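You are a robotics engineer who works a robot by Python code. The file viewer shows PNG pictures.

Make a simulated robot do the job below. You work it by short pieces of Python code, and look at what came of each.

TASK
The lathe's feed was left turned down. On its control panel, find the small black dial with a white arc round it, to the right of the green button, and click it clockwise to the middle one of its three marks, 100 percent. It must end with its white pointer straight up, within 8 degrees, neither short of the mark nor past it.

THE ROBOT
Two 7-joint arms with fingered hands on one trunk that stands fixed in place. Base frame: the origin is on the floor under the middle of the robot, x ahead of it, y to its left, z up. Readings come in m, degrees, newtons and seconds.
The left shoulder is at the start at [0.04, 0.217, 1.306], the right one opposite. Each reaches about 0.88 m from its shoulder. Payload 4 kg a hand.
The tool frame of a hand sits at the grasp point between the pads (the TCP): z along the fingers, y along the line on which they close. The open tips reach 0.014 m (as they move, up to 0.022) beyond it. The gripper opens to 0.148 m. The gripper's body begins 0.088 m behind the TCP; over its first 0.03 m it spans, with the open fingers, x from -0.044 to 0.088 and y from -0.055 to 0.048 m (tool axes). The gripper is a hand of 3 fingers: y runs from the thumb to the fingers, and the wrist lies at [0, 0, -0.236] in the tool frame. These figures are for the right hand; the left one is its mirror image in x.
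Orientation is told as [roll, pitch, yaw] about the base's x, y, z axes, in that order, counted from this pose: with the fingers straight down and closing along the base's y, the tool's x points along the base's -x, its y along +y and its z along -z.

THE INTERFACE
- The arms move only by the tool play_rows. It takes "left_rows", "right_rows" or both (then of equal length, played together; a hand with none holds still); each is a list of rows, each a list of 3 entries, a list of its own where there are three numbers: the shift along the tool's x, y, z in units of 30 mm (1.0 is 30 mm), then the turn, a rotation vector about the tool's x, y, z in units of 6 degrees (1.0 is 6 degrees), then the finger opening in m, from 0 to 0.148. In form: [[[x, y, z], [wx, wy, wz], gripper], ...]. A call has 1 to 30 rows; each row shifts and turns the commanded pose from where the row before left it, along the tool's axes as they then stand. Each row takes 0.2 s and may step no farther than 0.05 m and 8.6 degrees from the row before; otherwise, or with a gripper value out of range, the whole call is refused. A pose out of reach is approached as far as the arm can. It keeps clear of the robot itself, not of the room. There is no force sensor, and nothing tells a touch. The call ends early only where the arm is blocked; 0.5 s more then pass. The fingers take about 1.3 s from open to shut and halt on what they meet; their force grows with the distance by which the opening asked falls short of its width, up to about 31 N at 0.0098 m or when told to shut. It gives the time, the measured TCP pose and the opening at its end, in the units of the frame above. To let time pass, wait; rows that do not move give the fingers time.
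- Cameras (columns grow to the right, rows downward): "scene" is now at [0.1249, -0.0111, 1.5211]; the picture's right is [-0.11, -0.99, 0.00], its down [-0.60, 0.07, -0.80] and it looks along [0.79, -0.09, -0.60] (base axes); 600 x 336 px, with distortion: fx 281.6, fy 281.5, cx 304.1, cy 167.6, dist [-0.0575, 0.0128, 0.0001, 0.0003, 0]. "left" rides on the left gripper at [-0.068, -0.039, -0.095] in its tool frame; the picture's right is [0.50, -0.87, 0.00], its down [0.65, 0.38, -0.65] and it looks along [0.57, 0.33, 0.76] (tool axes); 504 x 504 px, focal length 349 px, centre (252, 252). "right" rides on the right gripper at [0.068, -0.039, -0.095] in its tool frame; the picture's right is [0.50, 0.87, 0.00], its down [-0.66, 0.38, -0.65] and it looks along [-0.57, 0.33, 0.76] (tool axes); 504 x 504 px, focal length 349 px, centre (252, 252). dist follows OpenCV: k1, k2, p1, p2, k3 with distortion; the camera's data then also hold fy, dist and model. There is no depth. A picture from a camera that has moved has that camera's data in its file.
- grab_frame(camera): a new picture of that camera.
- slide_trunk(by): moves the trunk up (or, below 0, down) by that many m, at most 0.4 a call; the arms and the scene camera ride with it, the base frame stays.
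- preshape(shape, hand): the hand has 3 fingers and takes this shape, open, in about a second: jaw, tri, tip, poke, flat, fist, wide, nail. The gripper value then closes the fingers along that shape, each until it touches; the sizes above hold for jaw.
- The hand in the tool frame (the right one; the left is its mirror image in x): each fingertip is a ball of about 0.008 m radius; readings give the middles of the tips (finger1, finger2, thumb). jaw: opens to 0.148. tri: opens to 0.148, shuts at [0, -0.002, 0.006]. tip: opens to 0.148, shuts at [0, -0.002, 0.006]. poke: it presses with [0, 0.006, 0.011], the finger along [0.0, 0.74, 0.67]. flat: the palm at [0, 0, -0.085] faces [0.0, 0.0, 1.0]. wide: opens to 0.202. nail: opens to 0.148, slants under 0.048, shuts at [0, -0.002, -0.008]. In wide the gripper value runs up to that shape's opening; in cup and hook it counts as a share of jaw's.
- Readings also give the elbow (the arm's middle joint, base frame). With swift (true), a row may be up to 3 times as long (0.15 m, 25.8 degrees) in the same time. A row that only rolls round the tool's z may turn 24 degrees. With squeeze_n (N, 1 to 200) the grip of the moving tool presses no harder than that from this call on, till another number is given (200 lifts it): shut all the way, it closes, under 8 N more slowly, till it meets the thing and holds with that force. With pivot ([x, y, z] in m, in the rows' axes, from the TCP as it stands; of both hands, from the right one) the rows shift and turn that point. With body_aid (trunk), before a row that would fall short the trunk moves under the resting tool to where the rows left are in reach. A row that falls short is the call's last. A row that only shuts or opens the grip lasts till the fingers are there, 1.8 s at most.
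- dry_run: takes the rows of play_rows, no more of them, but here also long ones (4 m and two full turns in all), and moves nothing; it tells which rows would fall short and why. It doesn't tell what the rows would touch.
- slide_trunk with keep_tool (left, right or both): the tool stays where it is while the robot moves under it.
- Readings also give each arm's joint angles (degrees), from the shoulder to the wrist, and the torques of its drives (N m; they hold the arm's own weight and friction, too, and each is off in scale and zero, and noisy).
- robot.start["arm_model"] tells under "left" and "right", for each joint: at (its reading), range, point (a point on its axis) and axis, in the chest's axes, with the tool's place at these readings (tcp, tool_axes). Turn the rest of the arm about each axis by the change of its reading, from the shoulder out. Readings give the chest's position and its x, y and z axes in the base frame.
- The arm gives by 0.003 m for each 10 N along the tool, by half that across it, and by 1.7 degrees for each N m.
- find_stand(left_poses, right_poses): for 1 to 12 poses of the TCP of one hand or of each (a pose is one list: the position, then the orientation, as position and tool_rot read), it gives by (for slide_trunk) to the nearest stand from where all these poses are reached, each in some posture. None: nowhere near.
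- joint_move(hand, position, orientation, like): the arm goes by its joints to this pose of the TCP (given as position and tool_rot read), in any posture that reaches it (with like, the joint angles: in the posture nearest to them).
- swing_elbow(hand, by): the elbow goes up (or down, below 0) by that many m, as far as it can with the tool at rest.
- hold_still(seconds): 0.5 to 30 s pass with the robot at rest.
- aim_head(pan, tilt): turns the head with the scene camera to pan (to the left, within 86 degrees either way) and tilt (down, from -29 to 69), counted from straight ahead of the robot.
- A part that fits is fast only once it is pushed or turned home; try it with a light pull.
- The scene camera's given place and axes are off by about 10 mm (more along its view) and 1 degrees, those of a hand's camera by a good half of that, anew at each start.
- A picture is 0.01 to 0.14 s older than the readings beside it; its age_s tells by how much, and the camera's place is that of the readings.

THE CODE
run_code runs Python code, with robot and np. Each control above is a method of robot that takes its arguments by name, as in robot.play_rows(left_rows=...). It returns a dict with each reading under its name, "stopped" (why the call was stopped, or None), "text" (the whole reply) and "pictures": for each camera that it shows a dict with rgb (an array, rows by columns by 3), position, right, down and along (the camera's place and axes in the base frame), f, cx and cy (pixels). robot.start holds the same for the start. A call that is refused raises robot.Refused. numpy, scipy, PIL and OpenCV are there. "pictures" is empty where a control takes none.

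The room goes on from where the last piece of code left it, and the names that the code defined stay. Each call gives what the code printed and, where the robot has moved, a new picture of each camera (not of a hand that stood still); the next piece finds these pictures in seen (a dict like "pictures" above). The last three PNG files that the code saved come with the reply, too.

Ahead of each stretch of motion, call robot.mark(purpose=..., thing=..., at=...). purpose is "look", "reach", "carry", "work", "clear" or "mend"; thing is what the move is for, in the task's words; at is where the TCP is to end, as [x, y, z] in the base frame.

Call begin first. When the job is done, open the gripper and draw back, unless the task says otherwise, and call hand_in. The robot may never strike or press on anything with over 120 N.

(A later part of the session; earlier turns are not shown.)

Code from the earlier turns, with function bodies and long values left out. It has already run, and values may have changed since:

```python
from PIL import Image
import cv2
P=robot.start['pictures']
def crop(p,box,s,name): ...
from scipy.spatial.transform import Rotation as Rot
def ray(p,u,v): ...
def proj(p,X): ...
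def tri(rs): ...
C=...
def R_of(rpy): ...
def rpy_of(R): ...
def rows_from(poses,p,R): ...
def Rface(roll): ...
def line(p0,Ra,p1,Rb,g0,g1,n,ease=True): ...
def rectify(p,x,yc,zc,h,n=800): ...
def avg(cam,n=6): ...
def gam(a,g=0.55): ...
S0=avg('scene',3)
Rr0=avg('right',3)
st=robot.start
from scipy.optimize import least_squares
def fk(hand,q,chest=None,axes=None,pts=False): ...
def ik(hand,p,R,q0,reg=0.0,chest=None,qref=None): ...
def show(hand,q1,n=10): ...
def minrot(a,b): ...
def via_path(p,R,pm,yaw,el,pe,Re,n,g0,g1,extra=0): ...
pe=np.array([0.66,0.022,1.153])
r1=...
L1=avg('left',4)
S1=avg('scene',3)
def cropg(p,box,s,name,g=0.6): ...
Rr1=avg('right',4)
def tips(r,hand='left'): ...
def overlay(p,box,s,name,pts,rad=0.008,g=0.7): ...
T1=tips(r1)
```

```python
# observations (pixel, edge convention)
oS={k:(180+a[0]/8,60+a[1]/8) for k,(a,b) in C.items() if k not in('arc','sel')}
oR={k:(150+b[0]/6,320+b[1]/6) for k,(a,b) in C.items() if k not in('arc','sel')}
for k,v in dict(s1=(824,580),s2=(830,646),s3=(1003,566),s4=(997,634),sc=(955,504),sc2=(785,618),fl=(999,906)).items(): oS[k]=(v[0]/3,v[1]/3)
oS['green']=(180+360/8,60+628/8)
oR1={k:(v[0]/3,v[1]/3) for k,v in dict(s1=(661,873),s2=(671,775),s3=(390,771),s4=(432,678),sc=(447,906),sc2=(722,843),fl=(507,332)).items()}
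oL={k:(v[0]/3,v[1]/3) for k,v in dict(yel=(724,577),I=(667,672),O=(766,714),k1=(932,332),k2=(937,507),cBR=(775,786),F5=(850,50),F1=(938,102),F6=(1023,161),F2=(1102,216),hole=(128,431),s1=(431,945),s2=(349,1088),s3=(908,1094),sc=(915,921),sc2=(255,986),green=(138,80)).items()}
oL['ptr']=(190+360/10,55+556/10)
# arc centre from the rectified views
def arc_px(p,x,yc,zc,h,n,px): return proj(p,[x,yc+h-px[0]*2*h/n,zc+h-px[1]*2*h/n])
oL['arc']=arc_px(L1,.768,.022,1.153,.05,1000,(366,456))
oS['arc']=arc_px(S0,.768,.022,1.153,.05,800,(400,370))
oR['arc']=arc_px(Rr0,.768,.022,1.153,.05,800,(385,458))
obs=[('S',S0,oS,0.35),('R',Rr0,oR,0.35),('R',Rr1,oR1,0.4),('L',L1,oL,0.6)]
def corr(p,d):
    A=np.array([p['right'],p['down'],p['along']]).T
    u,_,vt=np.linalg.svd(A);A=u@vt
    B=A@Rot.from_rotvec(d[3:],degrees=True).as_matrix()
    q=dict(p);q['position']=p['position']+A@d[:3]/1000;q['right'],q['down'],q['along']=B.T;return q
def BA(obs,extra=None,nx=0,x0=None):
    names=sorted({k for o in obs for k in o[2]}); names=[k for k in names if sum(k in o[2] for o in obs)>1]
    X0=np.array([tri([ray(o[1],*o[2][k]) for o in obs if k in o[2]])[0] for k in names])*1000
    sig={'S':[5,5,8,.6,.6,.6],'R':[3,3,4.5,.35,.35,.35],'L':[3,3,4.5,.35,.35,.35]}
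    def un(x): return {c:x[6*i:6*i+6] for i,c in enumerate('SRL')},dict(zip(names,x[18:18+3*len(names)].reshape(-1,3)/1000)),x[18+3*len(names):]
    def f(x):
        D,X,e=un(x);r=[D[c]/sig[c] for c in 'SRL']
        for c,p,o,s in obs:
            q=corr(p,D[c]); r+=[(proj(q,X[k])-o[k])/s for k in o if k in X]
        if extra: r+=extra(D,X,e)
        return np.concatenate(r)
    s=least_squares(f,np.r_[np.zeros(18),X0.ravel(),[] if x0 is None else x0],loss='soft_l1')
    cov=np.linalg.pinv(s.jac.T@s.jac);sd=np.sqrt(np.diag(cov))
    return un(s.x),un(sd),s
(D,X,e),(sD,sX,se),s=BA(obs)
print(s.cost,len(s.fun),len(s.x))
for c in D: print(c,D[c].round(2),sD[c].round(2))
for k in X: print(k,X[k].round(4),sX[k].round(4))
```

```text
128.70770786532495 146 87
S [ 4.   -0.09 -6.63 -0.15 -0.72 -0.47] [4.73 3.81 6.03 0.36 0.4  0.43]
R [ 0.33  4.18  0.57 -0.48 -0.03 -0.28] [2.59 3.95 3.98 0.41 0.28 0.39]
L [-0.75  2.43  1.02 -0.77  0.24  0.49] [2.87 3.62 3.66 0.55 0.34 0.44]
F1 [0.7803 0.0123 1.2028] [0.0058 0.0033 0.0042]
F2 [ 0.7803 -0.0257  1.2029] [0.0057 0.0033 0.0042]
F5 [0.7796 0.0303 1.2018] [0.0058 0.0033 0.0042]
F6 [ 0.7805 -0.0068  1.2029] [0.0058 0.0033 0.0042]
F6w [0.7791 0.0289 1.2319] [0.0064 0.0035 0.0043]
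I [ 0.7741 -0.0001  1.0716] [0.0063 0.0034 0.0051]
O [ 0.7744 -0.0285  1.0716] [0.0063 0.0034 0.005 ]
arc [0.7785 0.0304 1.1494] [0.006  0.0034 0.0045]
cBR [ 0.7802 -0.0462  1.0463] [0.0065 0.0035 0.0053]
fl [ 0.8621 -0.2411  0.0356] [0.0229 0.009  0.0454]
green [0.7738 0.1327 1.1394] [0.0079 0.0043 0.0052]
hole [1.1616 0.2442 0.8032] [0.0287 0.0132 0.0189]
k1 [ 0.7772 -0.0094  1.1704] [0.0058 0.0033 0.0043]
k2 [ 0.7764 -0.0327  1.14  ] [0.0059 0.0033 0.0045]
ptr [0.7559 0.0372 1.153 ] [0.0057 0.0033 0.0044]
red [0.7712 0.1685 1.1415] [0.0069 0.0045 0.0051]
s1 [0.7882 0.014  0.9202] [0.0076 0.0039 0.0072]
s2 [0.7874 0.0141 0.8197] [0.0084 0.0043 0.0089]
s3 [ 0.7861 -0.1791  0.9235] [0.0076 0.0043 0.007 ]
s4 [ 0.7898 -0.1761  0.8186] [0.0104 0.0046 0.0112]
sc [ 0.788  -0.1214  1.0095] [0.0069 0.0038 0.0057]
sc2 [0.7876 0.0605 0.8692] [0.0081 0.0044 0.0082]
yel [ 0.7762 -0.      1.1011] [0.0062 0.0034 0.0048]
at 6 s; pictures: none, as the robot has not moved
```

```python
from scipy.ndimage import map_coordinates, gaussian_filter
def teal(p):
    a=p['rgb'].astype(float); return (a[...,1]+a[...,2])/2-a[...,0]
def edge_pts(p,c,rad,a0,a1,n=9,win=7):
    a=p['rgb'].astype(float); out=[]
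    for t in np.radians(np.linspace(a0,a1,n)):
        rr=np.arange(rad-win,rad+win,0.1); u=c[0]+rr*np.cos(t); v=c[1]-rr*np.sin(t)
        prof=np.stack([map_coordinates(gaussian_filter(a[...,k],0.6),[v-.5,u-.5],order=3,mode='nearest') for k in range(3)],1)
        g=np.linalg.norm(np.gradient(prof,axis=0),axis=1); i=g.argmax(); out.append((u[i],v[i]))
    return np.array(out)
L0=P['left']
sil=[(L1,r1,0,edge_pts(L1,(452/3,505/3),34,-60,70,win=5)),(L1,r1,2,edge_pts(L1,(1105/3,508/3),35,80,215,win=5)),(L1,r1,1,edge_pts(L1,(776.5/3,895/3),25,10,170,win=4)),
     (L0,st,1,edge_pts(L0,(776/3,1082/3),21,10,170,win=3)),(L0,st,0,edge_pts(L0,(-70/3,305/3),45,-25,45,5,win=5)),(L0,st,2,edge_pts(L0,(1628/3,290/3),46,165,195,3,win=4))]
ims={id(L1):np.array(Image.fromarray(gam(L1['rgb'],.8)).resize((1512,1512),Image.BICUBIC)),id(L0):np.array(Image.fromarray(gam(L0['rgb'],.8)).resize((1512,1512),Image.BICUBIC))}
for p,r,i,E in sil:
    for u,v in E: cv2.circle(ims[id(p)],(int(u*3),int(v*3)),3,(255,0,0),-1)
Image.fromarray(np.vstack([ims[id(L1)][350:1000],ims[id(L0)][150:450],ims[id(L0)][950:1200]])).save('a.png')
def nomtip(r,i):
    rr=r['left_gripper_width']/2+0.008; a=np.radians([150,30,270][i]); return rr,np.array([np.cos(a),np.sin(a),0])
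def toolpose(r): return np.array(r['left_position']),R_of(r['left_tool_rot'])
def cam_tool(d): # left camera in tool frame
    al=np.array([0.5667,0.3259,0.7567]);ri=np.array([0.499,-0.8666,0]);dn=np.cross(al,ri)
    return corr(dict(position=np.array([-0.068,-0.039,-0.095]),right=ri,down=dn,along=al,f=349.2,cx=252.,cy=252.),d)
def silres(d,e,sil):
    q=cam_tool(d);out=[]
    for p,r,i,E in sil:
        rr,u=nomtip(r,i); c=u*(rr+e[1]/1000)+[0,0,e[2]/1000]
        for px in E:
            o,dd=ray(q,*px); out.append((np.linalg.norm(np.cross(c-o,dd))*1000-e[0])/0.5)
    return np.array(out)
def f(x): return np.r_[x[:6]/[3.5,3.5,7,.5,.5,.5],silres(x[:6],x[6:],sil),(x[6]+x[8]-14)/0.7,(x[6]-x[7]-8)/1.5]
s=least_squares(f,[0,0,0,0,0,0,10,2,4]);print(s.x.round(2),np.sqrt(np.diag(np.linalg.inv(s.jac.T@s.jac))).round(2),s.cost)
print((s.fun[6:-2]*.5).round(1))
p_,R_=toolpose(r1);print(R_.T@(L1['position']-p_),R_.T@L1['right'],R_.T@L1['along'])
p_,R_=toolpose(st);print(R_.T@(L0['position']-p_),R_.T@L0['right'],R_.T@L0['along'])
```

```text
[-1.81  4.47 10.09 -0.11 -0.2   0.67 10.23  1.87  3.81] [0.73 0.65 0.83 0.19 0.3  0.19 0.22 0.39 0.73] 12.298317679257158
[-0.6 -0.1  0.2  0.2 -0.1  0.1  0.1  0.5  0.6 -0.1 -0.1 -0.  -0.1 -0.2 -0.2  0.9  0.  -0.2  0.1  0.3  0.2 -0.1 -0.3 -0.2 -0.   0.2 -0.1  0.1  0.  -0.3 -0.4  1.  -0.1
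 -0.5  0.  -0.2  0.1  0.2 -0.2 -0.4 -0.6 -0.1  0.2  0.3]
[-0.06664538 -0.039291   -0.09346342] [ 0.49872172 -0.8667017   0.00102536] [0.56756448 0.32753969 0.75536128]
[-0.0679348  -0.03758245 -0.09383455] [ 0.50051174 -0.86572732  0.00101098] [0.56613033 0.32820877 0.75612832]
at 6 s; pictures: a.png
```

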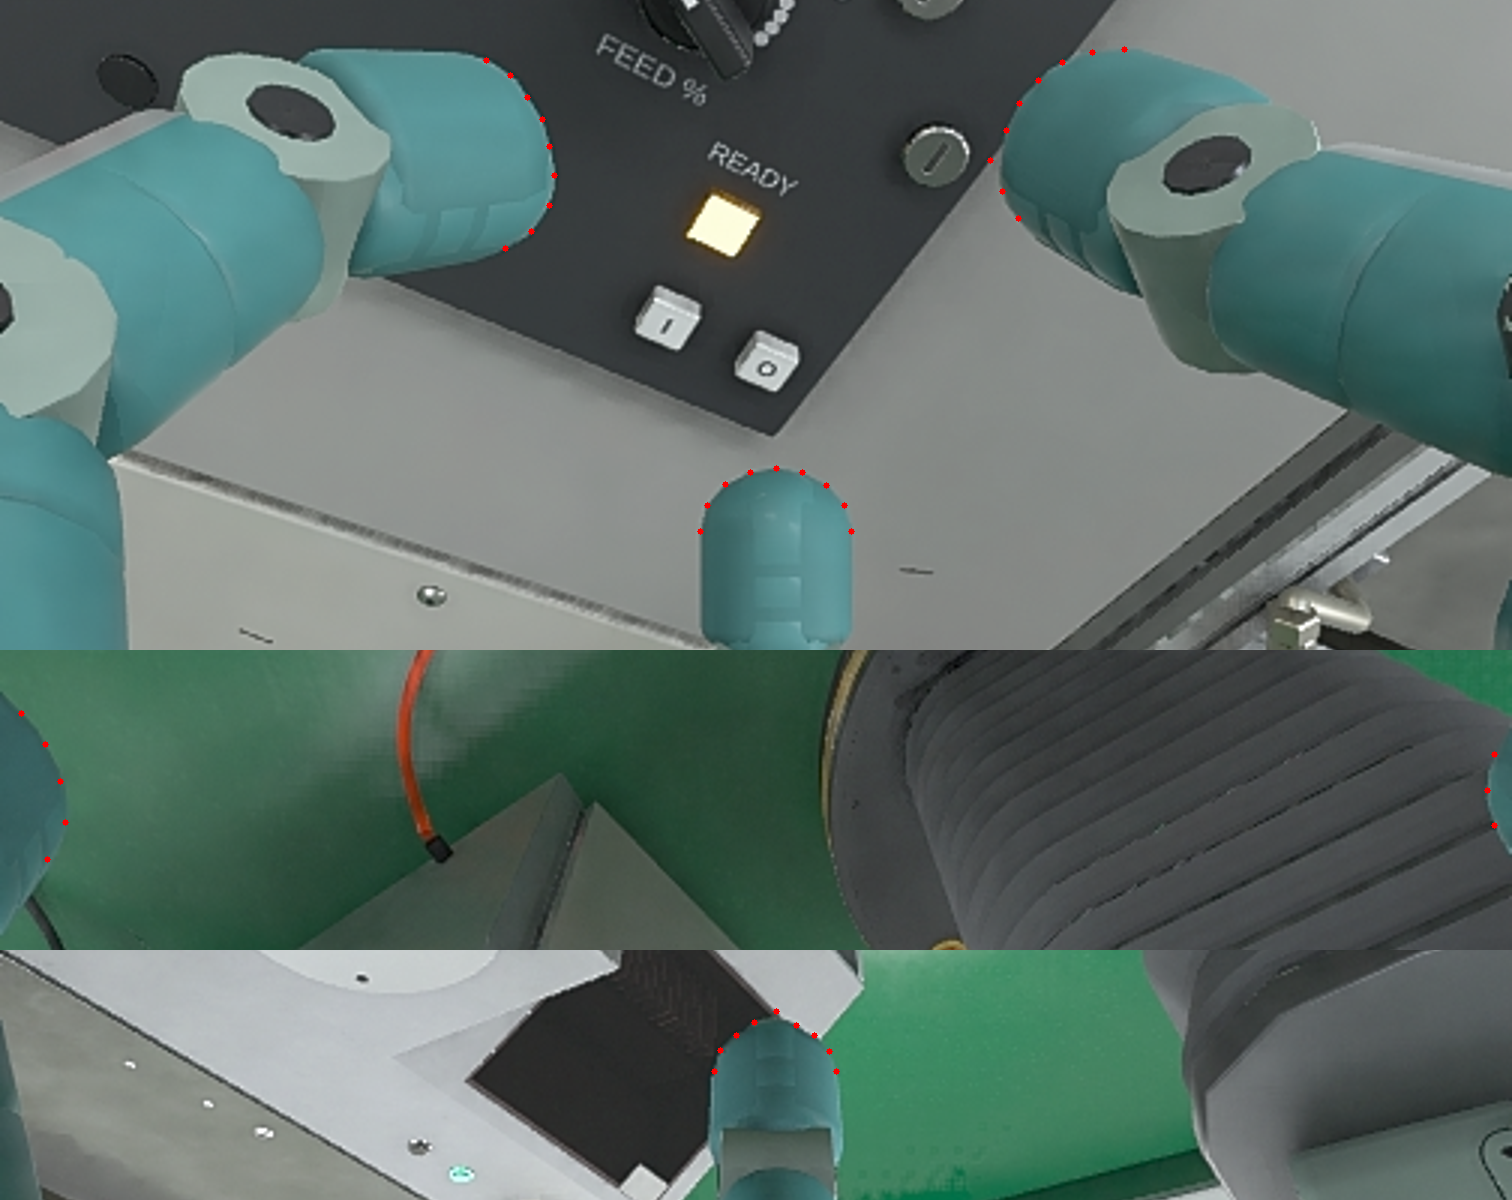

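```python
for o in (oS,oR,oL): o.pop('hole',None)
oS.pop('fl',None)
sil[1]=(L1,r1,2,np.delete(sil[1][3],6,0)); sil[3]=(L0,st,1,np.delete(sil[3][3],4,0))
# finger1 distal disc seen by left and right cameras
oL['d1']=(290/3,462/3); oR1['d1']=(150+853/6,300+448/6)
def extra(D,X,e):
    out=[silres(D['L'],e,sil),np.array([(e[0]+e[2]-14)/0.7,(e[0]-e[1]-8)/1.5])]
    return out
import inspect
def BA(obs,extra=None,x0=None):
    names=sorted({k for o in obs for k in o[2]}); names=[k for k in names if sum(k in o[2] for o in obs)>1]
    X0=np.array([tri([ray(o[1],*o[2][k]) for o in obs if k in o[2]])[0] for k in names])*1000
    sig={'S':[6,6,12,.8,.8,.8],'R':[3.5,3.5,7,.5,.5,.5],'L':[3.5,3.5,7,.5,.5,.5]};n=3*len(names);m=len(obs)
    def un(x): return {c:x[6*i:6*i+6] for i,c in enumerate('SRL')},dict(zip(names,x[18:18+n].reshape(-1,3)/1000)),x[18+n+6*m:],x[18+n:18+n+6*m].reshape(-1,6)
    def f(x):
        D,X,e,N=un(x);r=[D[c]/sig[c] for c in 'SRL']+[(N/[.6,.6,.6,.08,.08,.08]).ravel()]
        for (c,p,o,s),nn in zip(obs,N):
            q=corr(p,D[c]+nn); r+=[(proj(q,X[k])-o[k])/s for k in o if k in X]
        if extra: r+=extra(D,X,e)
        return np.concatenate(r)
    s=least_squares(f,np.r_[np.zeros(18),X0.ravel(),np.zeros(6*m),x0],loss='soft_l1',f_scale=2)
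    sd=np.sqrt(np.diag(np.linalg.pinv(s.jac.T@s.jac)))
    return un(s.x),un(sd),s
(D,X,e,N),(sD,sX,se,sN),s=BA(obs,extra,[10,2,4])
print(s.cost,len(s.fun),len(s.x),e)
for c in D: print(c,D[c].round(2),sD[c].round(2))
for k in X: print(k,X[k].round(4),sX[k].round(4))
for (c,p,o,sg),nn in zip(obs,N):
    q=corr(p,D[c]+nn); print(c,{k:np.round(proj(q,X[k])-o[k],1).tolist() for k in o if k in X})
```

```text
19.186125075501778 208 111 [10.27550949  2.00367688  3.67608812]
S [ -0.09   1.57 -10.73  -0.09  -0.25  -0.1 ] [3.94 4.22 7.55 0.31 0.29 0.26]
R [-1.55  4.44  0.07 -0.25 -0.46 -0.18] [2.81 2.97 5.29 0.26 0.28 0.23]
L [-2.2   4.77  9.99  0.02 -0.06  0.75] [0.62 0.64 0.86 0.19 0.26 0.17]
F1 [0.7922 0.0102 1.1971] [0.0034 0.0011 0.0009]
F2 [ 0.7921 -0.0287  1.1971] [0.0033 0.0015 0.0009]
F5 [0.7921 0.0286 1.1962] [0.0035 0.001  0.0009]
F6 [ 0.7924 -0.0094  1.1971] [0.0034 0.0013 0.0009]
F6w [0.7921 0.0275 1.2263] [0.0044 0.0015 0.0015]
I [ 0.7891 -0.0022  1.0609] [0.0037 0.0013 0.0025]
O [ 0.7891 -0.0313  1.0611] [0.0036 0.0016 0.0024]
arc [0.792  0.029  1.1419] [0.0037 0.001  0.0014]
cBR [ 0.7957 -0.0495  1.0346] [0.0037 0.0019 0.0028]
d1 [0.6527 0.0719 1.1584] [0.0034 0.0009 0.0022]
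green [0.7844 0.134  1.1332] [0.0053 0.002  0.0021]
k1 [ 0.7897 -0.012   1.1637] [0.0034 0.0013 0.0011]
k2 [ 0.7895 -0.0358  1.1322] [0.0034 0.0016 0.0015]
ptr [0.7686 0.0359 1.1455] [0.0034 0.0009 0.0013]
red [0.787  0.1712 1.1318] [0.0051 0.0027 0.0027]
s1 [0.8063 0.0135 0.9031] [0.0048 0.0015 0.0056]
s2 [0.8077 0.0139 0.7967] [0.0052 0.0017 0.0076]
s3 [ 0.8039 -0.1858  0.9066] [0.0041 0.0038 0.0048]
s4 [ 0.8062 -0.1834  0.7993] [0.0076 0.004  0.0096]
sc [ 0.8037 -0.1263  0.9971] [0.0039 0.0029 0.0034]
sc2 [0.807  0.0619 0.8489] [0.0053 0.0014 0.007 ]
yel [ 0.7904 -0.0022  1.0917] [0.0037 0.0013 0.002 ]
S {'yel': [-0.1, 0.1], 'O': [-0.1, 0.0], 'I': [-0.0, -0.1], 'k1': [-0.1, 0.1], 'k2': [0.2, 0.4], 'cBR': [-0.2, -0.1], 'red': [-0.0, -0.2], 'F2': [-0.1, 0.0], 'F6': [-0.1, -0.1], 'F1': [0.0, -0.1], 'F5': [0.2, -0.0], 'F6w': [0.0, -0.1], 'ptr': [0.3, 0.1], 's1': [0.2, -0.0], 's2': [0.0, 0.2], 's3': [0.6, -0.0], 's4': [-0.1, -0.4], 'sc': [-0.3, 0.2], 'sc2': [-0.1, 0.0], 'green': [-0.1, 0.1], 'arc': [-0.2, -0.1]}
R {'yel': [-0.1, 0.2], 'O': [-0.0, -0.0], 'I': [0.0, -0.2], 'k1': [-0.0, 0.2], 'k2': [-0.0, 0.3], 'cBR': [-0.0, -0.1], 'red': [0.0, -0.1], 'F2': [0.0, 0.2], 'F6': [0.1, 0.1], 'F1': [0.1, 0.0], 'F5': [-0.2, -0.7], 'F6w': [0.0, -0.1], 'ptr': [0.0, -0.0], 'arc': [0.0, 0.1]}
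R {'s1': [0.1, -0.0], 's2': [-0.1, 0.2], 's3': [0.2, 0.1], 's4': [0.0, -0.3], 'sc': [-0.2, 0.1], 'sc2': [-0.0, 0.0], 'd1': [-0.0, 0.0]}
L {'yel': [-0.0, 0.2], 'I': [0.1, -0.2], 'O': [0.1, -0.0], 'k1': [0.0, 0.2], 'k2': [-0.1, 0.0], 'cBR': [0.1, -0.1], 'F5': [-0.1, -0.6], 'F1': [-0.0, 0.1], 'F6': [0.0, 0.2], 'F2': [0.0, 0.2], 's1': [-0.1, -0.1], 's2': [-0.0, 0.0], 's3': [-0.2, -0.1], 'sc': [0.1, 0.1], 'sc2': [0.1, 0.0], 'green': [0.0, -0.0], 'ptr': [-0.1, -0.1], 'arc': [0.0, 0.2], 'd1': [-0.0, 0.0]}
at 6 s; pictures: none, as the robot has not moved
```

```python
cmdp,cmdR=pe.copy(),Rface(-60)
ax=np.array([0.792,0.029,1.142])
p2=np.array([0.735,ax[1],ax[2]])+cmdR@[0,0.004,0]
rows=rows_from(line(cmdp,cmdR,p2,cmdR,.055,.042,6),cmdp,cmdR)
robot.mark(purpose='reach',thing='the small black feed dial',at=p2.tolist())
r2=robot.play_rows(left_rows=rows); print(p2); print(r2['text']); cmdp=p2
L2=avg('left',4); S2=avg('scene',3); Rr2=avg('right',3)
print({a:b for a,b in L2.items() if a!='rgb'})
cropg(L2,(0,0,504,504),3,'a.png',0.7)
cropg(L2,(170,110,330,270),8,'b.png',0.6)
```

```text
[0.735     0.031     1.1385359]
time_s: 7.9
left_position: [0.7336, 0.031, 1.1386]
left_tool_rot: [-90.2, -30.2, 90.0]
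left_gripper_width: 0.0421
left_shape: jaw
left_fingertips: [[-0.0251, 0.0139, 0.006], [0.0246, 0.0145, 0.0065], [0.0, -0.029, 0.0066]]
left_joint angles: [75.4, 15.0, -98.3, 85.8, 7.9, -87.8, -80.9]
left_joint torques: [22.7, -1.79, 5.99, 1.1, -1.0, -0.12, -0.12]
left_elbow: [0.3892, 0.2834, 1.2097]
right_position: [0.3467, -0.1648, 1.3205]
right_tool_rot: [0.0, 0.2, 0.0]
right_gripper_width: 0.1482
right_shape: jaw
right_fingertips: [[0.0711, 0.0415, 0.0054], [-0.0711, 0.0406, 0.0059], [0.0001, -0.0819, 0.0063]]
right_joint angles: [117.6, 38.3, -72.8, 116.6, -107.0, 139.2, 124.4]
right_joint torques: [14.11, -2.28, 5.37, -2.67, 0.12, 0.13, -0.02]
right_elbow: [0.3055, -0.4173, 1.4527]
left joints allow a turn about the tool's z of: [130.0, -240.0]
trunk travel left (down, up): [-0.475, 0.031]
chest position: [0.0062, -0.0012, 1.3042]
chest axes: [[1.0, 0.0, -0.0048], [0.0, 1.0, 0.0008], [0.0048, -0.0008, 1.0]]
head pan, tilt: [-6.3, 36.8]
{'position': array([0.6404, 0.0701, 1.2059]), 'right': array([-0.0042, -0.8666,  0.4989]), 'down': array([-0.6519, -0.376 , -0.6585]), 'along': array([ 0.7582, -0.3281, -0.5634]), 'f': 349.2, 'cx': 252.0, 'cy': 252.0, 'age_s': 0.034}
at 8 s; pictures: scene, left, a.png, b.png
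```

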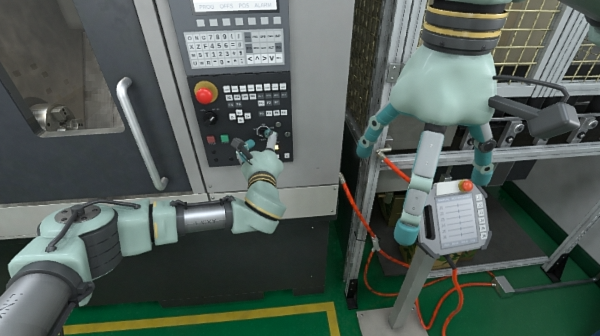

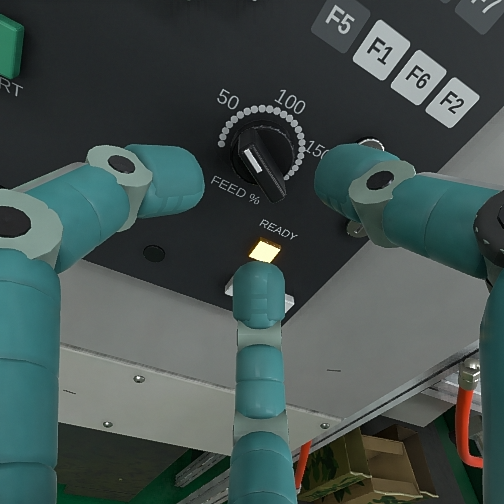

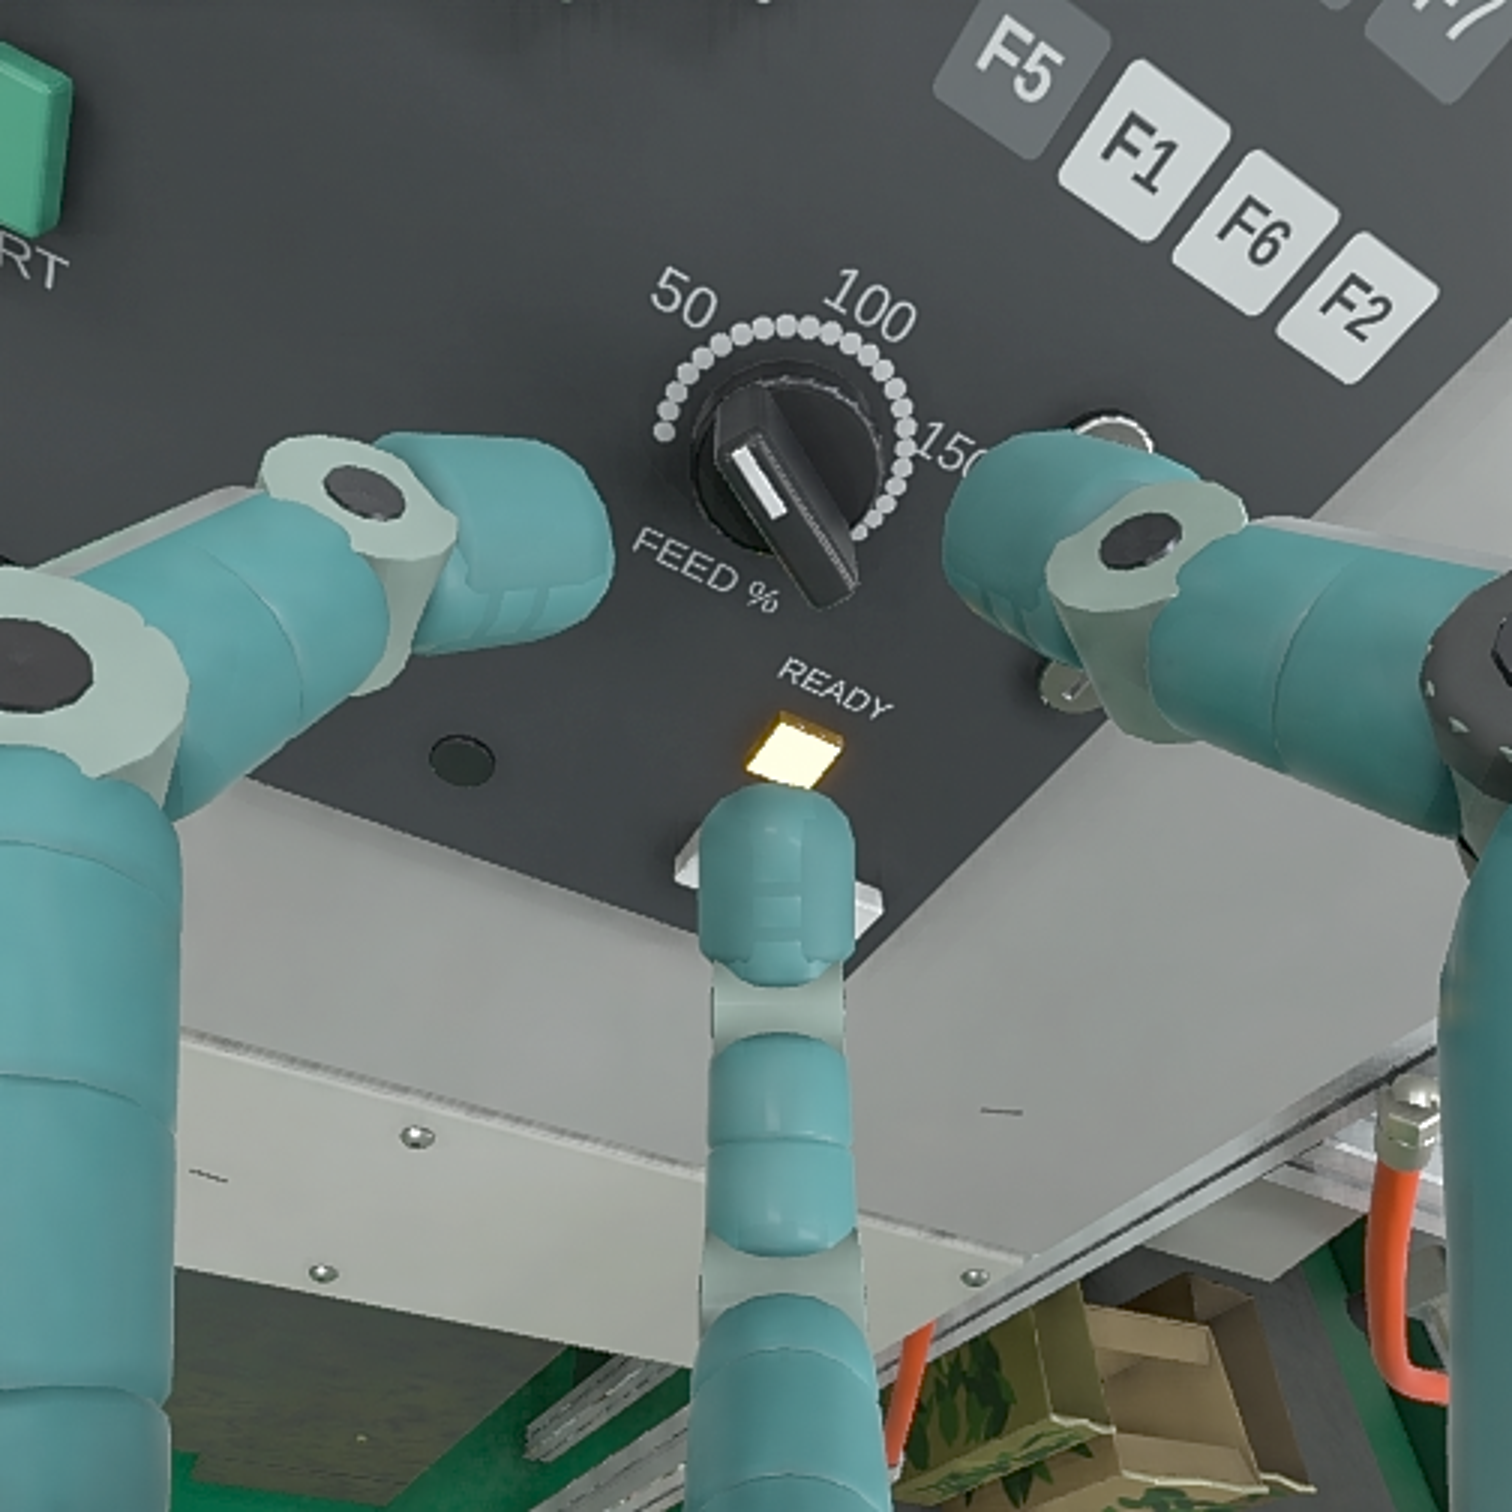

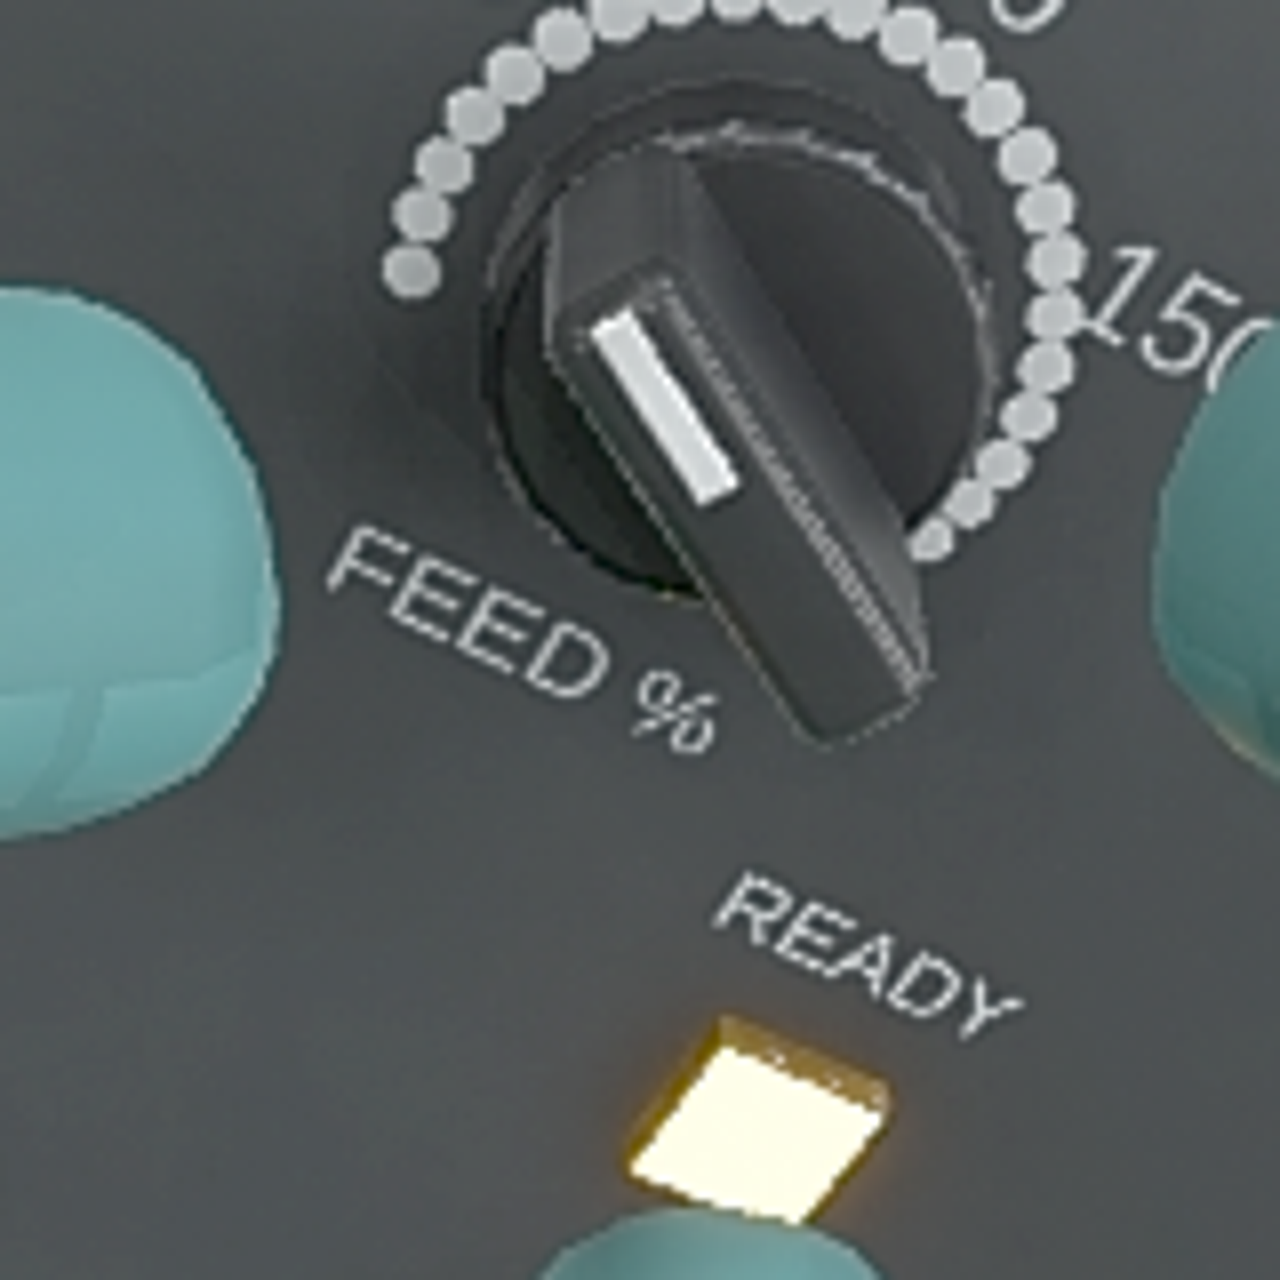

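```python
from scipy import ndimage as ni
def blob(p,c,thr=130,half=32):
    g=p['rgb'].astype(float).mean(2); lab,n=ni.label(ni.binary_fill_holes(g>thr))
    m=lab==lab[int(c[1]),int(c[0])]; v,u=np.nonzero(m); return (u.mean()+.5,v.mean()+.5)
oL2={k:(v[0]/3,v[1]/3) for k,v in dict(F1=(1143,152),F6=(1255,234),F2=(1357,308),s1=(417,1137),s2=(323,1273),s3=(975,1277),sc=(1002,1111),sc2=(208,1176)).items()}
for k in ['F1','F6','F2']:
    print(k,oL2[k],blob(L2,oL2[k]),oL[k],blob(L1,oL[k])); oL2[k]=blob(L2,oL2[k]); oL[k]=blob(L1,oL[k])
oL.pop('F5',None)
b8=lambda x,y:(170+x/8,110+y/8); a10=lambda x,y:(190+x/10,55+y/10)
oL2['ptr']=b8(664,408); oL2['yel']=b8(757,1137)
oL2['dot0']=b8(411,271); oL['dot0']=a10(155,485)
oL2['dot1']=b8(931,540); oL['dot1']=a10(637,746)
oL2['pa']=b8(609,320); oL['pa']=a10(309,472)
oL2['pb']=b8(720,496); oL['pb']=a10(413,639)
sil.append((L2,r2,0,edge_pts(L2,(512/3,535/3),34,-60,70,win=5)));sil.append((L2,r2,2,edge_pts(L2,(1047/3,538/3),35,100,215,win=4)));sil.append((L2,r2,1,edge_pts(L2,(777/3,862/3),26,20,160,6,win=2.5)))
obs=[('S',S0,oS,0.25),('R',Rr0,oR,0.25),('R',Rr1,oR1,0.3),('L',L1,oL,0.3),('L',L2,oL2,0.3)]
(D,X,e,N),(sD,sX,se,sN),s=BA(obs,extra,[10,2,4])
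print(s.cost,len(s.fun),len(s.x),e,N.round(2))
for c in D: print(c,D[c].round(2),sD[c].round(2))
for k in X: print(k,X[k].round(4),sX[k].round(4))
Q2=corr(L2,D['L']+N[4]);Q1=corr(L1,D['L']+N[3])
xp=np.mean([X[k][0] for k in['dot0','dot1','arc']])
def onx(q,px,x):
    o,d=ray(q,*px); return o+d*(x-o[0])/d[0]
dots=[b8(*v) for v in [(411,271),(422,214),(444,166),(474,115),(513,74),(562,39),(908,35),(956,66),(996,105),(1027,156),(1045,208),(1055,261),(1055,316),(1046,366),(1028,416),(1002,464),(969,504),(931,540)]]
W=np.array([onx(Q2,d,xp) for d in dots])
cf=least_squares(lambda c:np.hypot(W[:,1]-c[0],W[:,2]-c[1])-c[2],[0.03,1.14,0.018]);print('panel',xp,'arc',cf.x,cf.fun.std())
xt=X['ptr'][0]
for v in [(556,360),(668,277),(925,685),(818,752),(609,320),(720,496)]: print(onx(Q2,b8(*v),xt).round(4))
Image.fromarray(gam(np.hstack([rectify(Q2,xt,cf.x[0],cf.x[1],0.025,750),rectify(Q2,xp-0.008,cf.x[0],cf.x[1],0.025,750)]))).save('a.png')
```

```text
F1 (381.0, 50.666666666666664) (np.float64(381.3783715012723), np.float64(50.58193384223919)) (312.6666666666667, 34.0) (np.float64(313.14255319148936), np.float64(34.57553191489362))
F6 (418.3333333333333, 78.0) (np.float64(418.5569248826291), np.float64(78.02582159624413)) (341.0, 53.666666666666664) (np.float64(341.08362573099413), np.float64(54.01929824561404))
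F2 (452.3333333333333, 102.66666666666667) (np.float64(452.4521563342318), np.float64(103.00539083557952)) (367.3333333333333, 72.0) (np.float64(367.30878552971575), np.float64(72.31782945736434))
33.6382101806194 272 129 [10.34423191  2.06955438  3.63695188] [[ 0.01  0.03 -0.02 -0.   -0.   -0.  ]
 [-0.23 -0.09  0.04  0.04 -0.06 -0.02]
 [ 0.19  0.19 -0.03 -0.05  0.05  0.01]
 [-0.22  0.42  0.17 -0.02  0.02 -0.01]
 [ 0.2  -0.35 -0.17  0.   -0.03  0.02]]
S [ 0.57  3.43 -9.86 -0.   -0.31 -0.07] [3.43 3.83 5.35 0.28 0.25 0.22]
R [-1.15  3.79  0.66 -0.29 -0.43 -0.2 ] [2.59 2.56 3.84 0.22 0.24 0.19]
L [-1.96  4.71 10.04 -0.03 -0.16  0.69] [0.49 0.59 0.78 0.17 0.21 0.15]
F1 [0.7913 0.0101 1.1965] [0.002  0.0008 0.0006]
F2 [ 0.7916 -0.0285  1.1964] [0.0019 0.001  0.0006]
F5 [0.7915 0.0292 1.1964] [0.0029 0.001  0.0012]
F6 [ 0.7917 -0.0093  1.1964] [0.0019 0.0009 0.0006]
F6w [0.7912 0.0276 1.2258] [0.0029 0.001  0.0011]
I [ 0.7884 -0.002   1.0605] [0.0022 0.0009 0.0016]
O [ 0.7885 -0.0311  1.0607] [0.0021 0.0011 0.0015]
arc [0.7914 0.0291 1.1414] [0.0021 0.0007 0.0009]
cBR [ 0.7951 -0.0493  1.0342] [0.0022 0.0012 0.0018]
d1 [0.6502 0.0714 1.1595] [0.0027 0.0008 0.0018]
dot0 [0.7931 0.0459 1.1345] [0.0028 0.0007 0.0012]
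dot1 [0.7908 0.0126 1.1355] [0.0024 0.0009 0.001 ]
green [0.7847 0.1342 1.1322] [0.0037 0.0014 0.0015]
k1 [ 0.7892 -0.0118  1.1631] [0.002  0.0009 0.0008]
k2 [ 0.7889 -0.0356  1.1317] [0.002  0.0011 0.0009]
pa [0.7675 0.0404 1.1477] [0.0023 0.0006 0.0009]
pb [0.7677 0.0313 1.1423] [0.0021 0.0007 0.0009]
ptr [0.7678 0.0359 1.1449] [0.0019 0.0006 0.0008]
red [0.7864 0.1713 1.1313] [0.0033 0.0018 0.0019]
s1 [0.803  0.0138 0.9058] [0.0026 0.001  0.0032]
s2 [0.8045 0.0142 0.8001] [0.0029 0.0012 0.0045]
s3 [ 0.8023 -0.1845  0.9076] [0.0024 0.0025 0.0029]
s4 [ 0.8034 -0.182   0.802 ] [0.0052 0.0026 0.0065]
sc [ 0.8021 -0.1253  0.9979] [0.0022 0.0019 0.002 ]
sc2 [0.8042 0.0619 0.8515] [0.0029 0.001  0.004 ]
yel [ 0.7907 -0.002   1.091 ] [0.0021 0.0009 0.0013]
panel 0.7917444124152779 arc [0.02918799 1.14123531 0.01792066] 7.709131789846941e-05
[0.7678 0.0416 1.1445]
[0.7678 0.039  1.1506]
[0.7678 0.0169 1.1381]
[0.7678 0.0195 1.132 ]
[0.7678 0.0403 1.1475]
[0.7678 0.0313 1.1422]
at 8 s; pictures: a.png
```

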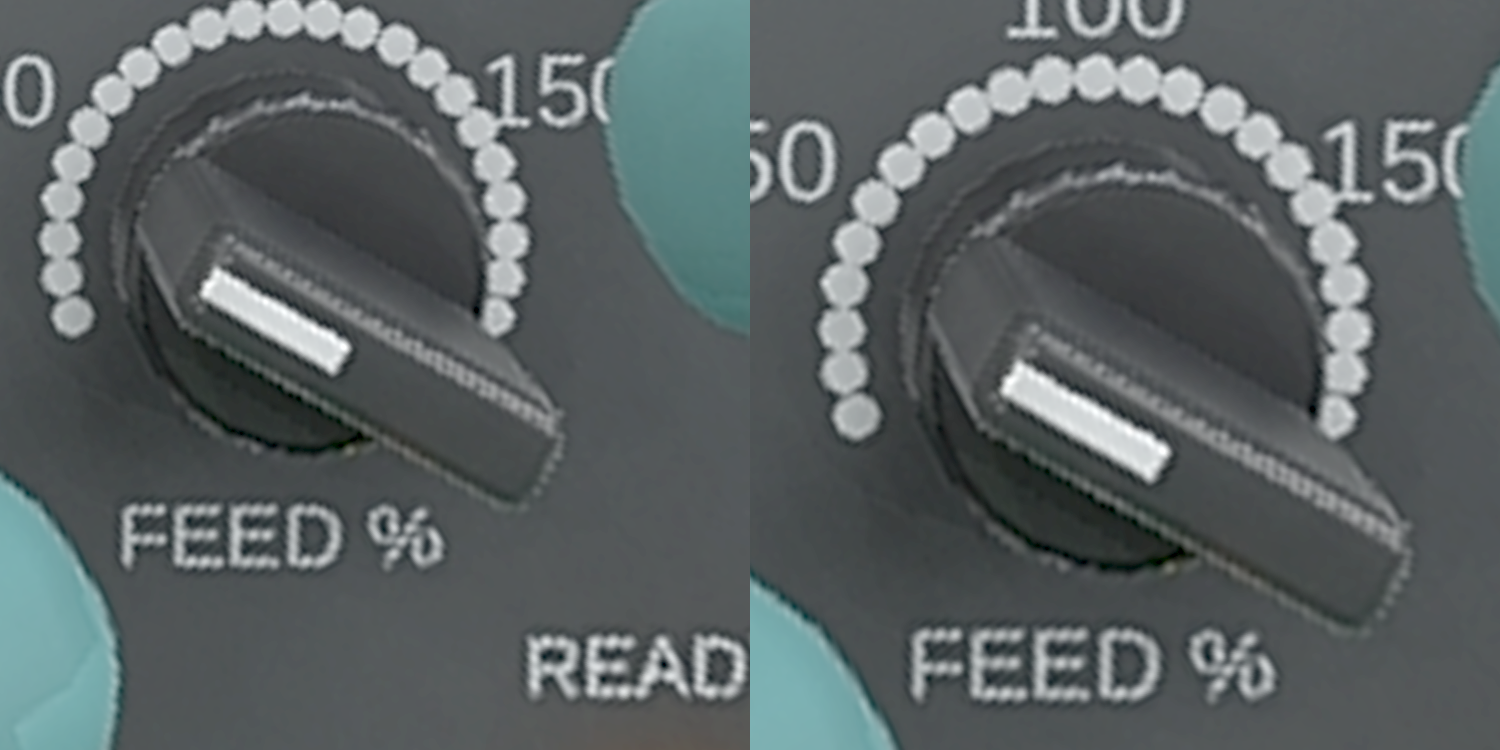

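```python
ax=np.array([0.7685,0.0293,1.1414])
p3=ax+cmdR@[0,0.004,0]
rows=rows_from(line(cmdp,cmdR,p3,cmdR,.042,.030,5),cmdp,cmdR)
robot.mark(purpose='reach',thing='the small black feed dial',at=p3.tolist())
r3=robot.play_rows(left_rows=rows); print(p3); print(r3['text']); cmdp=p3
L3=avg('left',3); Rr3=avg('right',3)
Q3=corr(L3,D['L'])
print(L3['position'])
bar=[ax+[-0.0007,0,0]+cmdR@[a*0.01275,b*0.00335,0] for a in(-1,1) for b in(-1,1)]
overlay(Q3,(150,110,370,330),6,'a.png',bar+[X['dot0'],X['dot1']],rad=0.0005,g=0.6)
cropg(Rr3,(180,350,280,440),10,'b.png',0.7)
```

```text
[0.7685    0.0313    1.1379359]
time_s: 9.4
left_position: [0.769, 0.0317, 1.1368]
left_tool_rot: [-90.2, -30.2, 90.0]
left_gripper_width: 0.0302
left_shape: jaw
left_fingertips: [[-0.0192, 0.0108, 0.0053], [0.0195, 0.011, 0.0053], [0.0007, -0.0229, 0.006]]
left_joint angles: [76.9, 12.3, -99.8, 76.1, 5.7, -79.4, -80.9]
left_joint torques: [23.4, -2.07, 6.24, 0.61, -1.01, -0.11, -0.11]
left_elbow: [0.3903, 0.265, 1.2183]
right_position: [0.3465, -0.1648, 1.3206]
right_tool_rot: [0.0, 0.2, 0.0]
right_gripper_width: 0.1482
right_shape: jaw
right_fingertips: [[0.0711, 0.0415, 0.0054], [-0.0711, 0.0406, 0.0059], [0.0001, -0.0819, 0.0063]]
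right_joint angles: [117.6, 38.3, -72.8, 116.6, -107.0, 139.2, 124.4]
right_joint torques: [13.75, -2.64, 5.45, -2.82, 0.05, 0.13, -0.01]
right_elbow: [0.3045, -0.4197, 1.4514]
left joints allow a turn about the tool's z of: [130.0, -250.0]
trunk travel left (down, up): [-0.475, 0.031]
chest position: [0.0061, -0.0012, 1.3042]
chest axes: [[1.0, 0.0, -0.0048], [0.0, 1.0, 0.0008], [0.0048, -0.0008, 1.0]]
head pan, tilt: [-6.3, 36.8]
[0.6739 0.0705 1.2039]
at 9 s; pictures: scene, left, a.png, b.png
```

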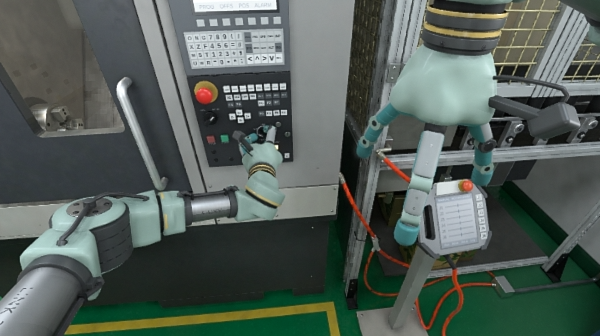

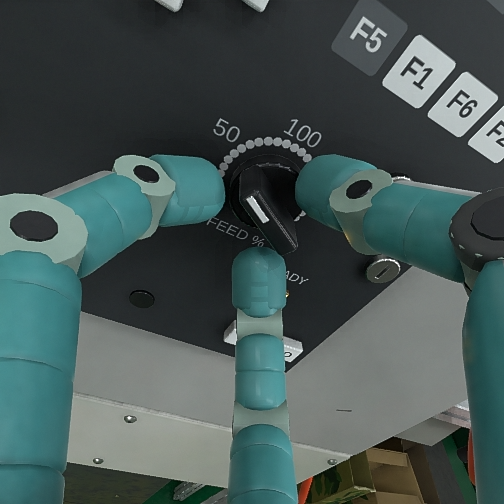

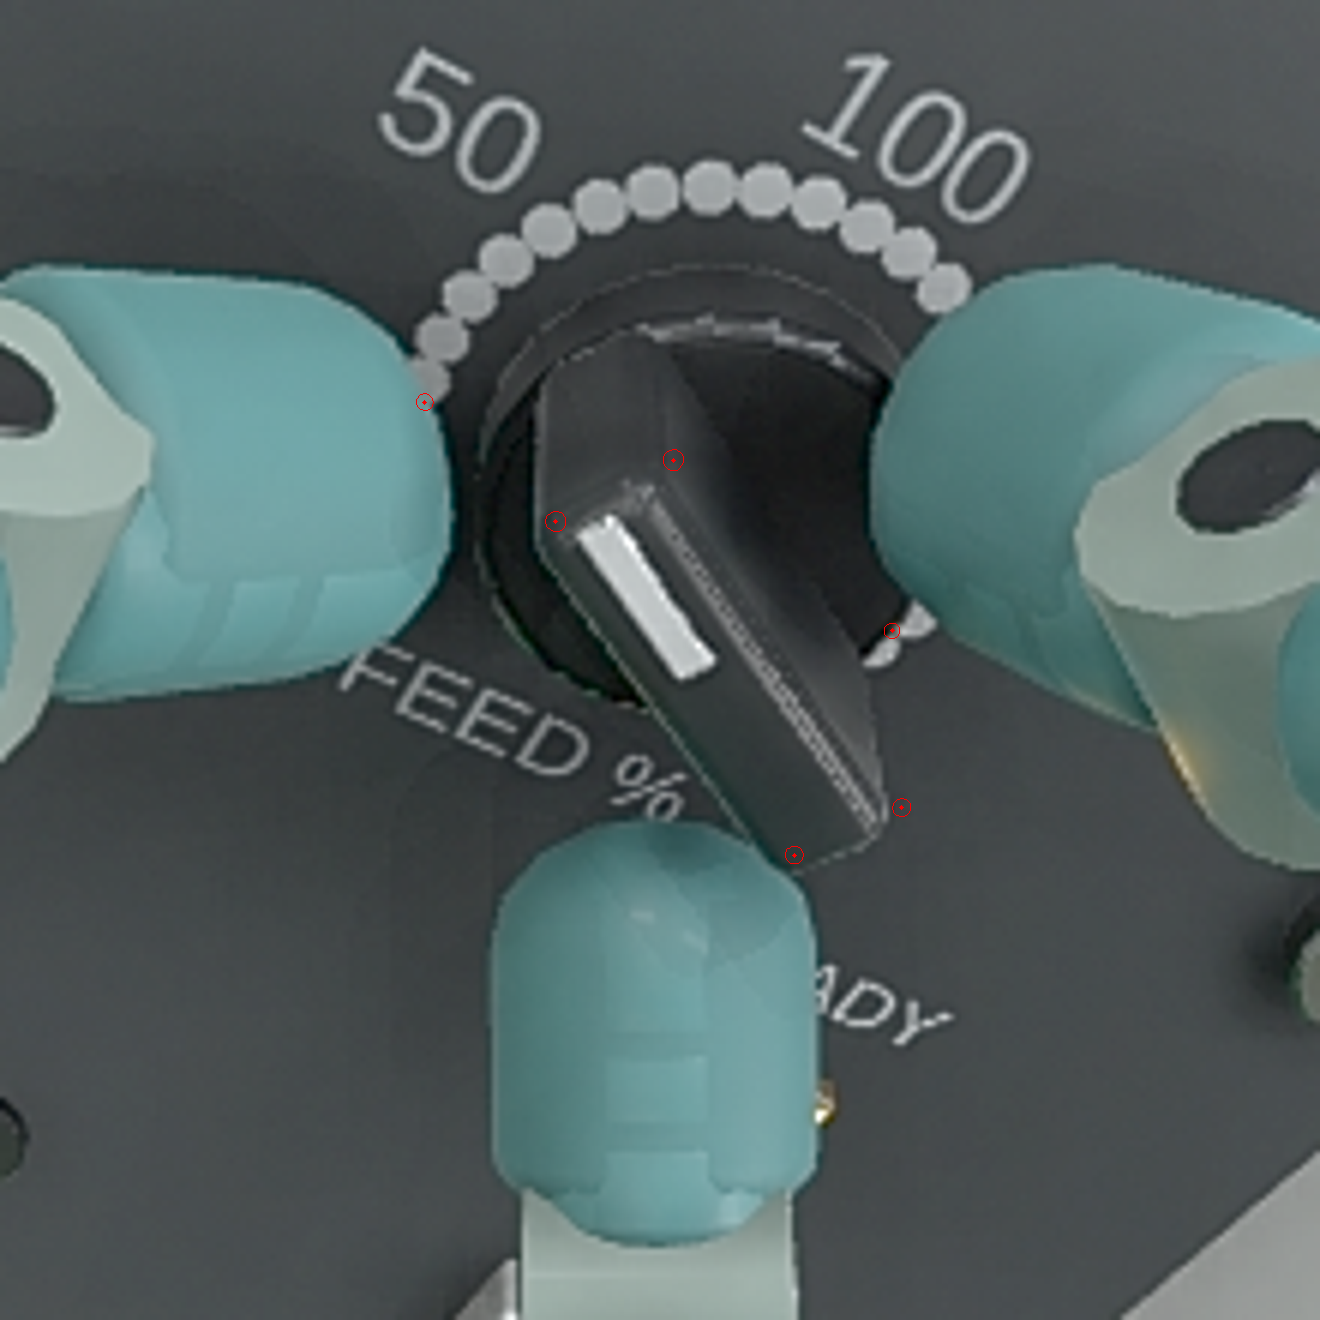

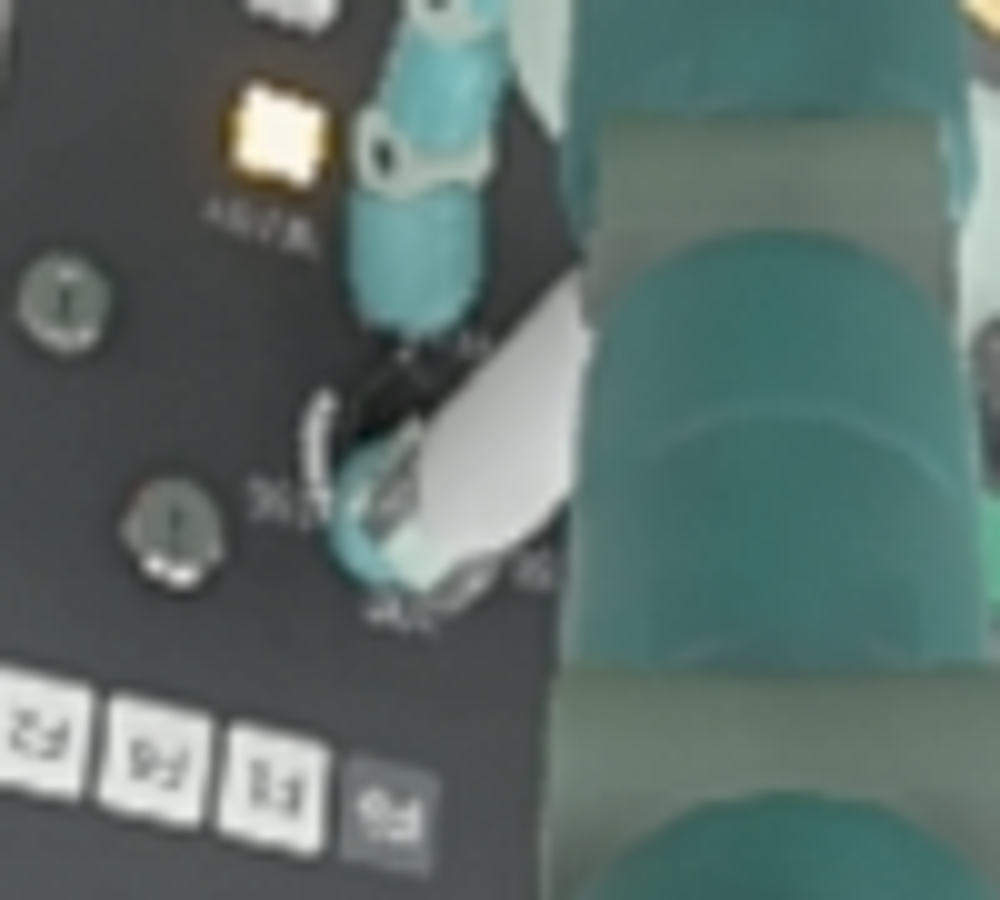

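```python
c6=lambda x,y:(150+x/6,110+y/6)
oL3=dict(F1=blob(L3,(418,72)),F6=blob(L3,(461,104)),pa=c6(597,526),pb=c6(699,668),k2=(383.5,270.5),s1=(130.5,419),s2=(98,461),s3=(332.5,462),sc=(344,410))
# arc dots, indexed from the left end
ang=lambda w:np.degrees(np.arctan2(-(w[1]-cf.x[0]),w[2]-cf.x[1]))
A=np.array([ang(w) for w in W]);print(A.round(1))
for i,v in zip(range(2,14),[(442,338),(470,296),(506,260),(550,230),(600,206),(653,191),(709,187),(765,190),(819,203),(867,225),(911,252),(943,287)]): oL3['a%d'%i]=c6(*v)
idx=np.r_[0:6,11:23];k,b0=np.polyfit(idx,A,1);print(k,b0)
XX=dict(X)
for i in range(23):
    t=np.radians(b0+k*i);XX['a%d'%i]=np.array([xp,cf.x[0]-cf.x[2]*np.sin(t),cf.x[1]+cf.x[2]*np.cos(t)])
def pnp(p,o):
    f=lambda d:np.concatenate([(proj(corr(p,D['L']+d),XX[k])-o[k])/0.4 for k in o]+[d/[3,3,3,.3,.3,.3]])
    s=least_squares(f,np.zeros(6),loss='soft_l1');q=corr(p,D['L']+s.x);ct=cam_tool(D['L'])
    Aw=np.array([q['right'],q['down'],q['along']]).T;At=np.array([ct['right'],ct['down'],ct['along']]).T
    R=Aw@At.T;return q,q['position']-R@ct['position'],R,s
Q3,tp,tR,s=pnp(L3,oL3);print(s.x.round(2),s.fun.round(1));print(tp,rpy_of(tR))
bc=np.array([0.7678,cf.x[0],cf.x[1]]);print('bar top centre in tool',tR.T@(bc-tp))
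```

```text
[-109.9  -99.4  -90.   -79.7  -70.1  -60.     0.2   10.    19.7   30.2   40.1   50.    60.2   69.7   79.8   90.1   99.9  109.7]
9.983720845025204 -109.77358737168255
[ 0.45 -1.19 -0.3   0.08  0.13  0.12] [-0.1  0.1 -0.5 -0.4  0.1 -0.9  0.3  1.5  0.1  0.8 -0.7  0.   0.3 -0.3  0.4 -0.8 -0.   1.  -0.1 -0.2 -0.   0.2  0.2 -0.1  0.1 -0.3 -0.   0.   0.3  0.2  0.1 -0.5 -0.
 -0.2 -0.4 -0.2 -0.  -0.4 -0.6  0.5  0.8  0.7  0.2 -0.4 -0.1  0.3  0.4  0.4]
[0.76970247 0.03130383 1.13765704] [-90.37043333 -30.24383321  90.03074695]
bar top centre in tool [ 0.00002466 -0.00416865 -0.0018767 ]
at 9 s; pictures: none, as the robot has not moved
```

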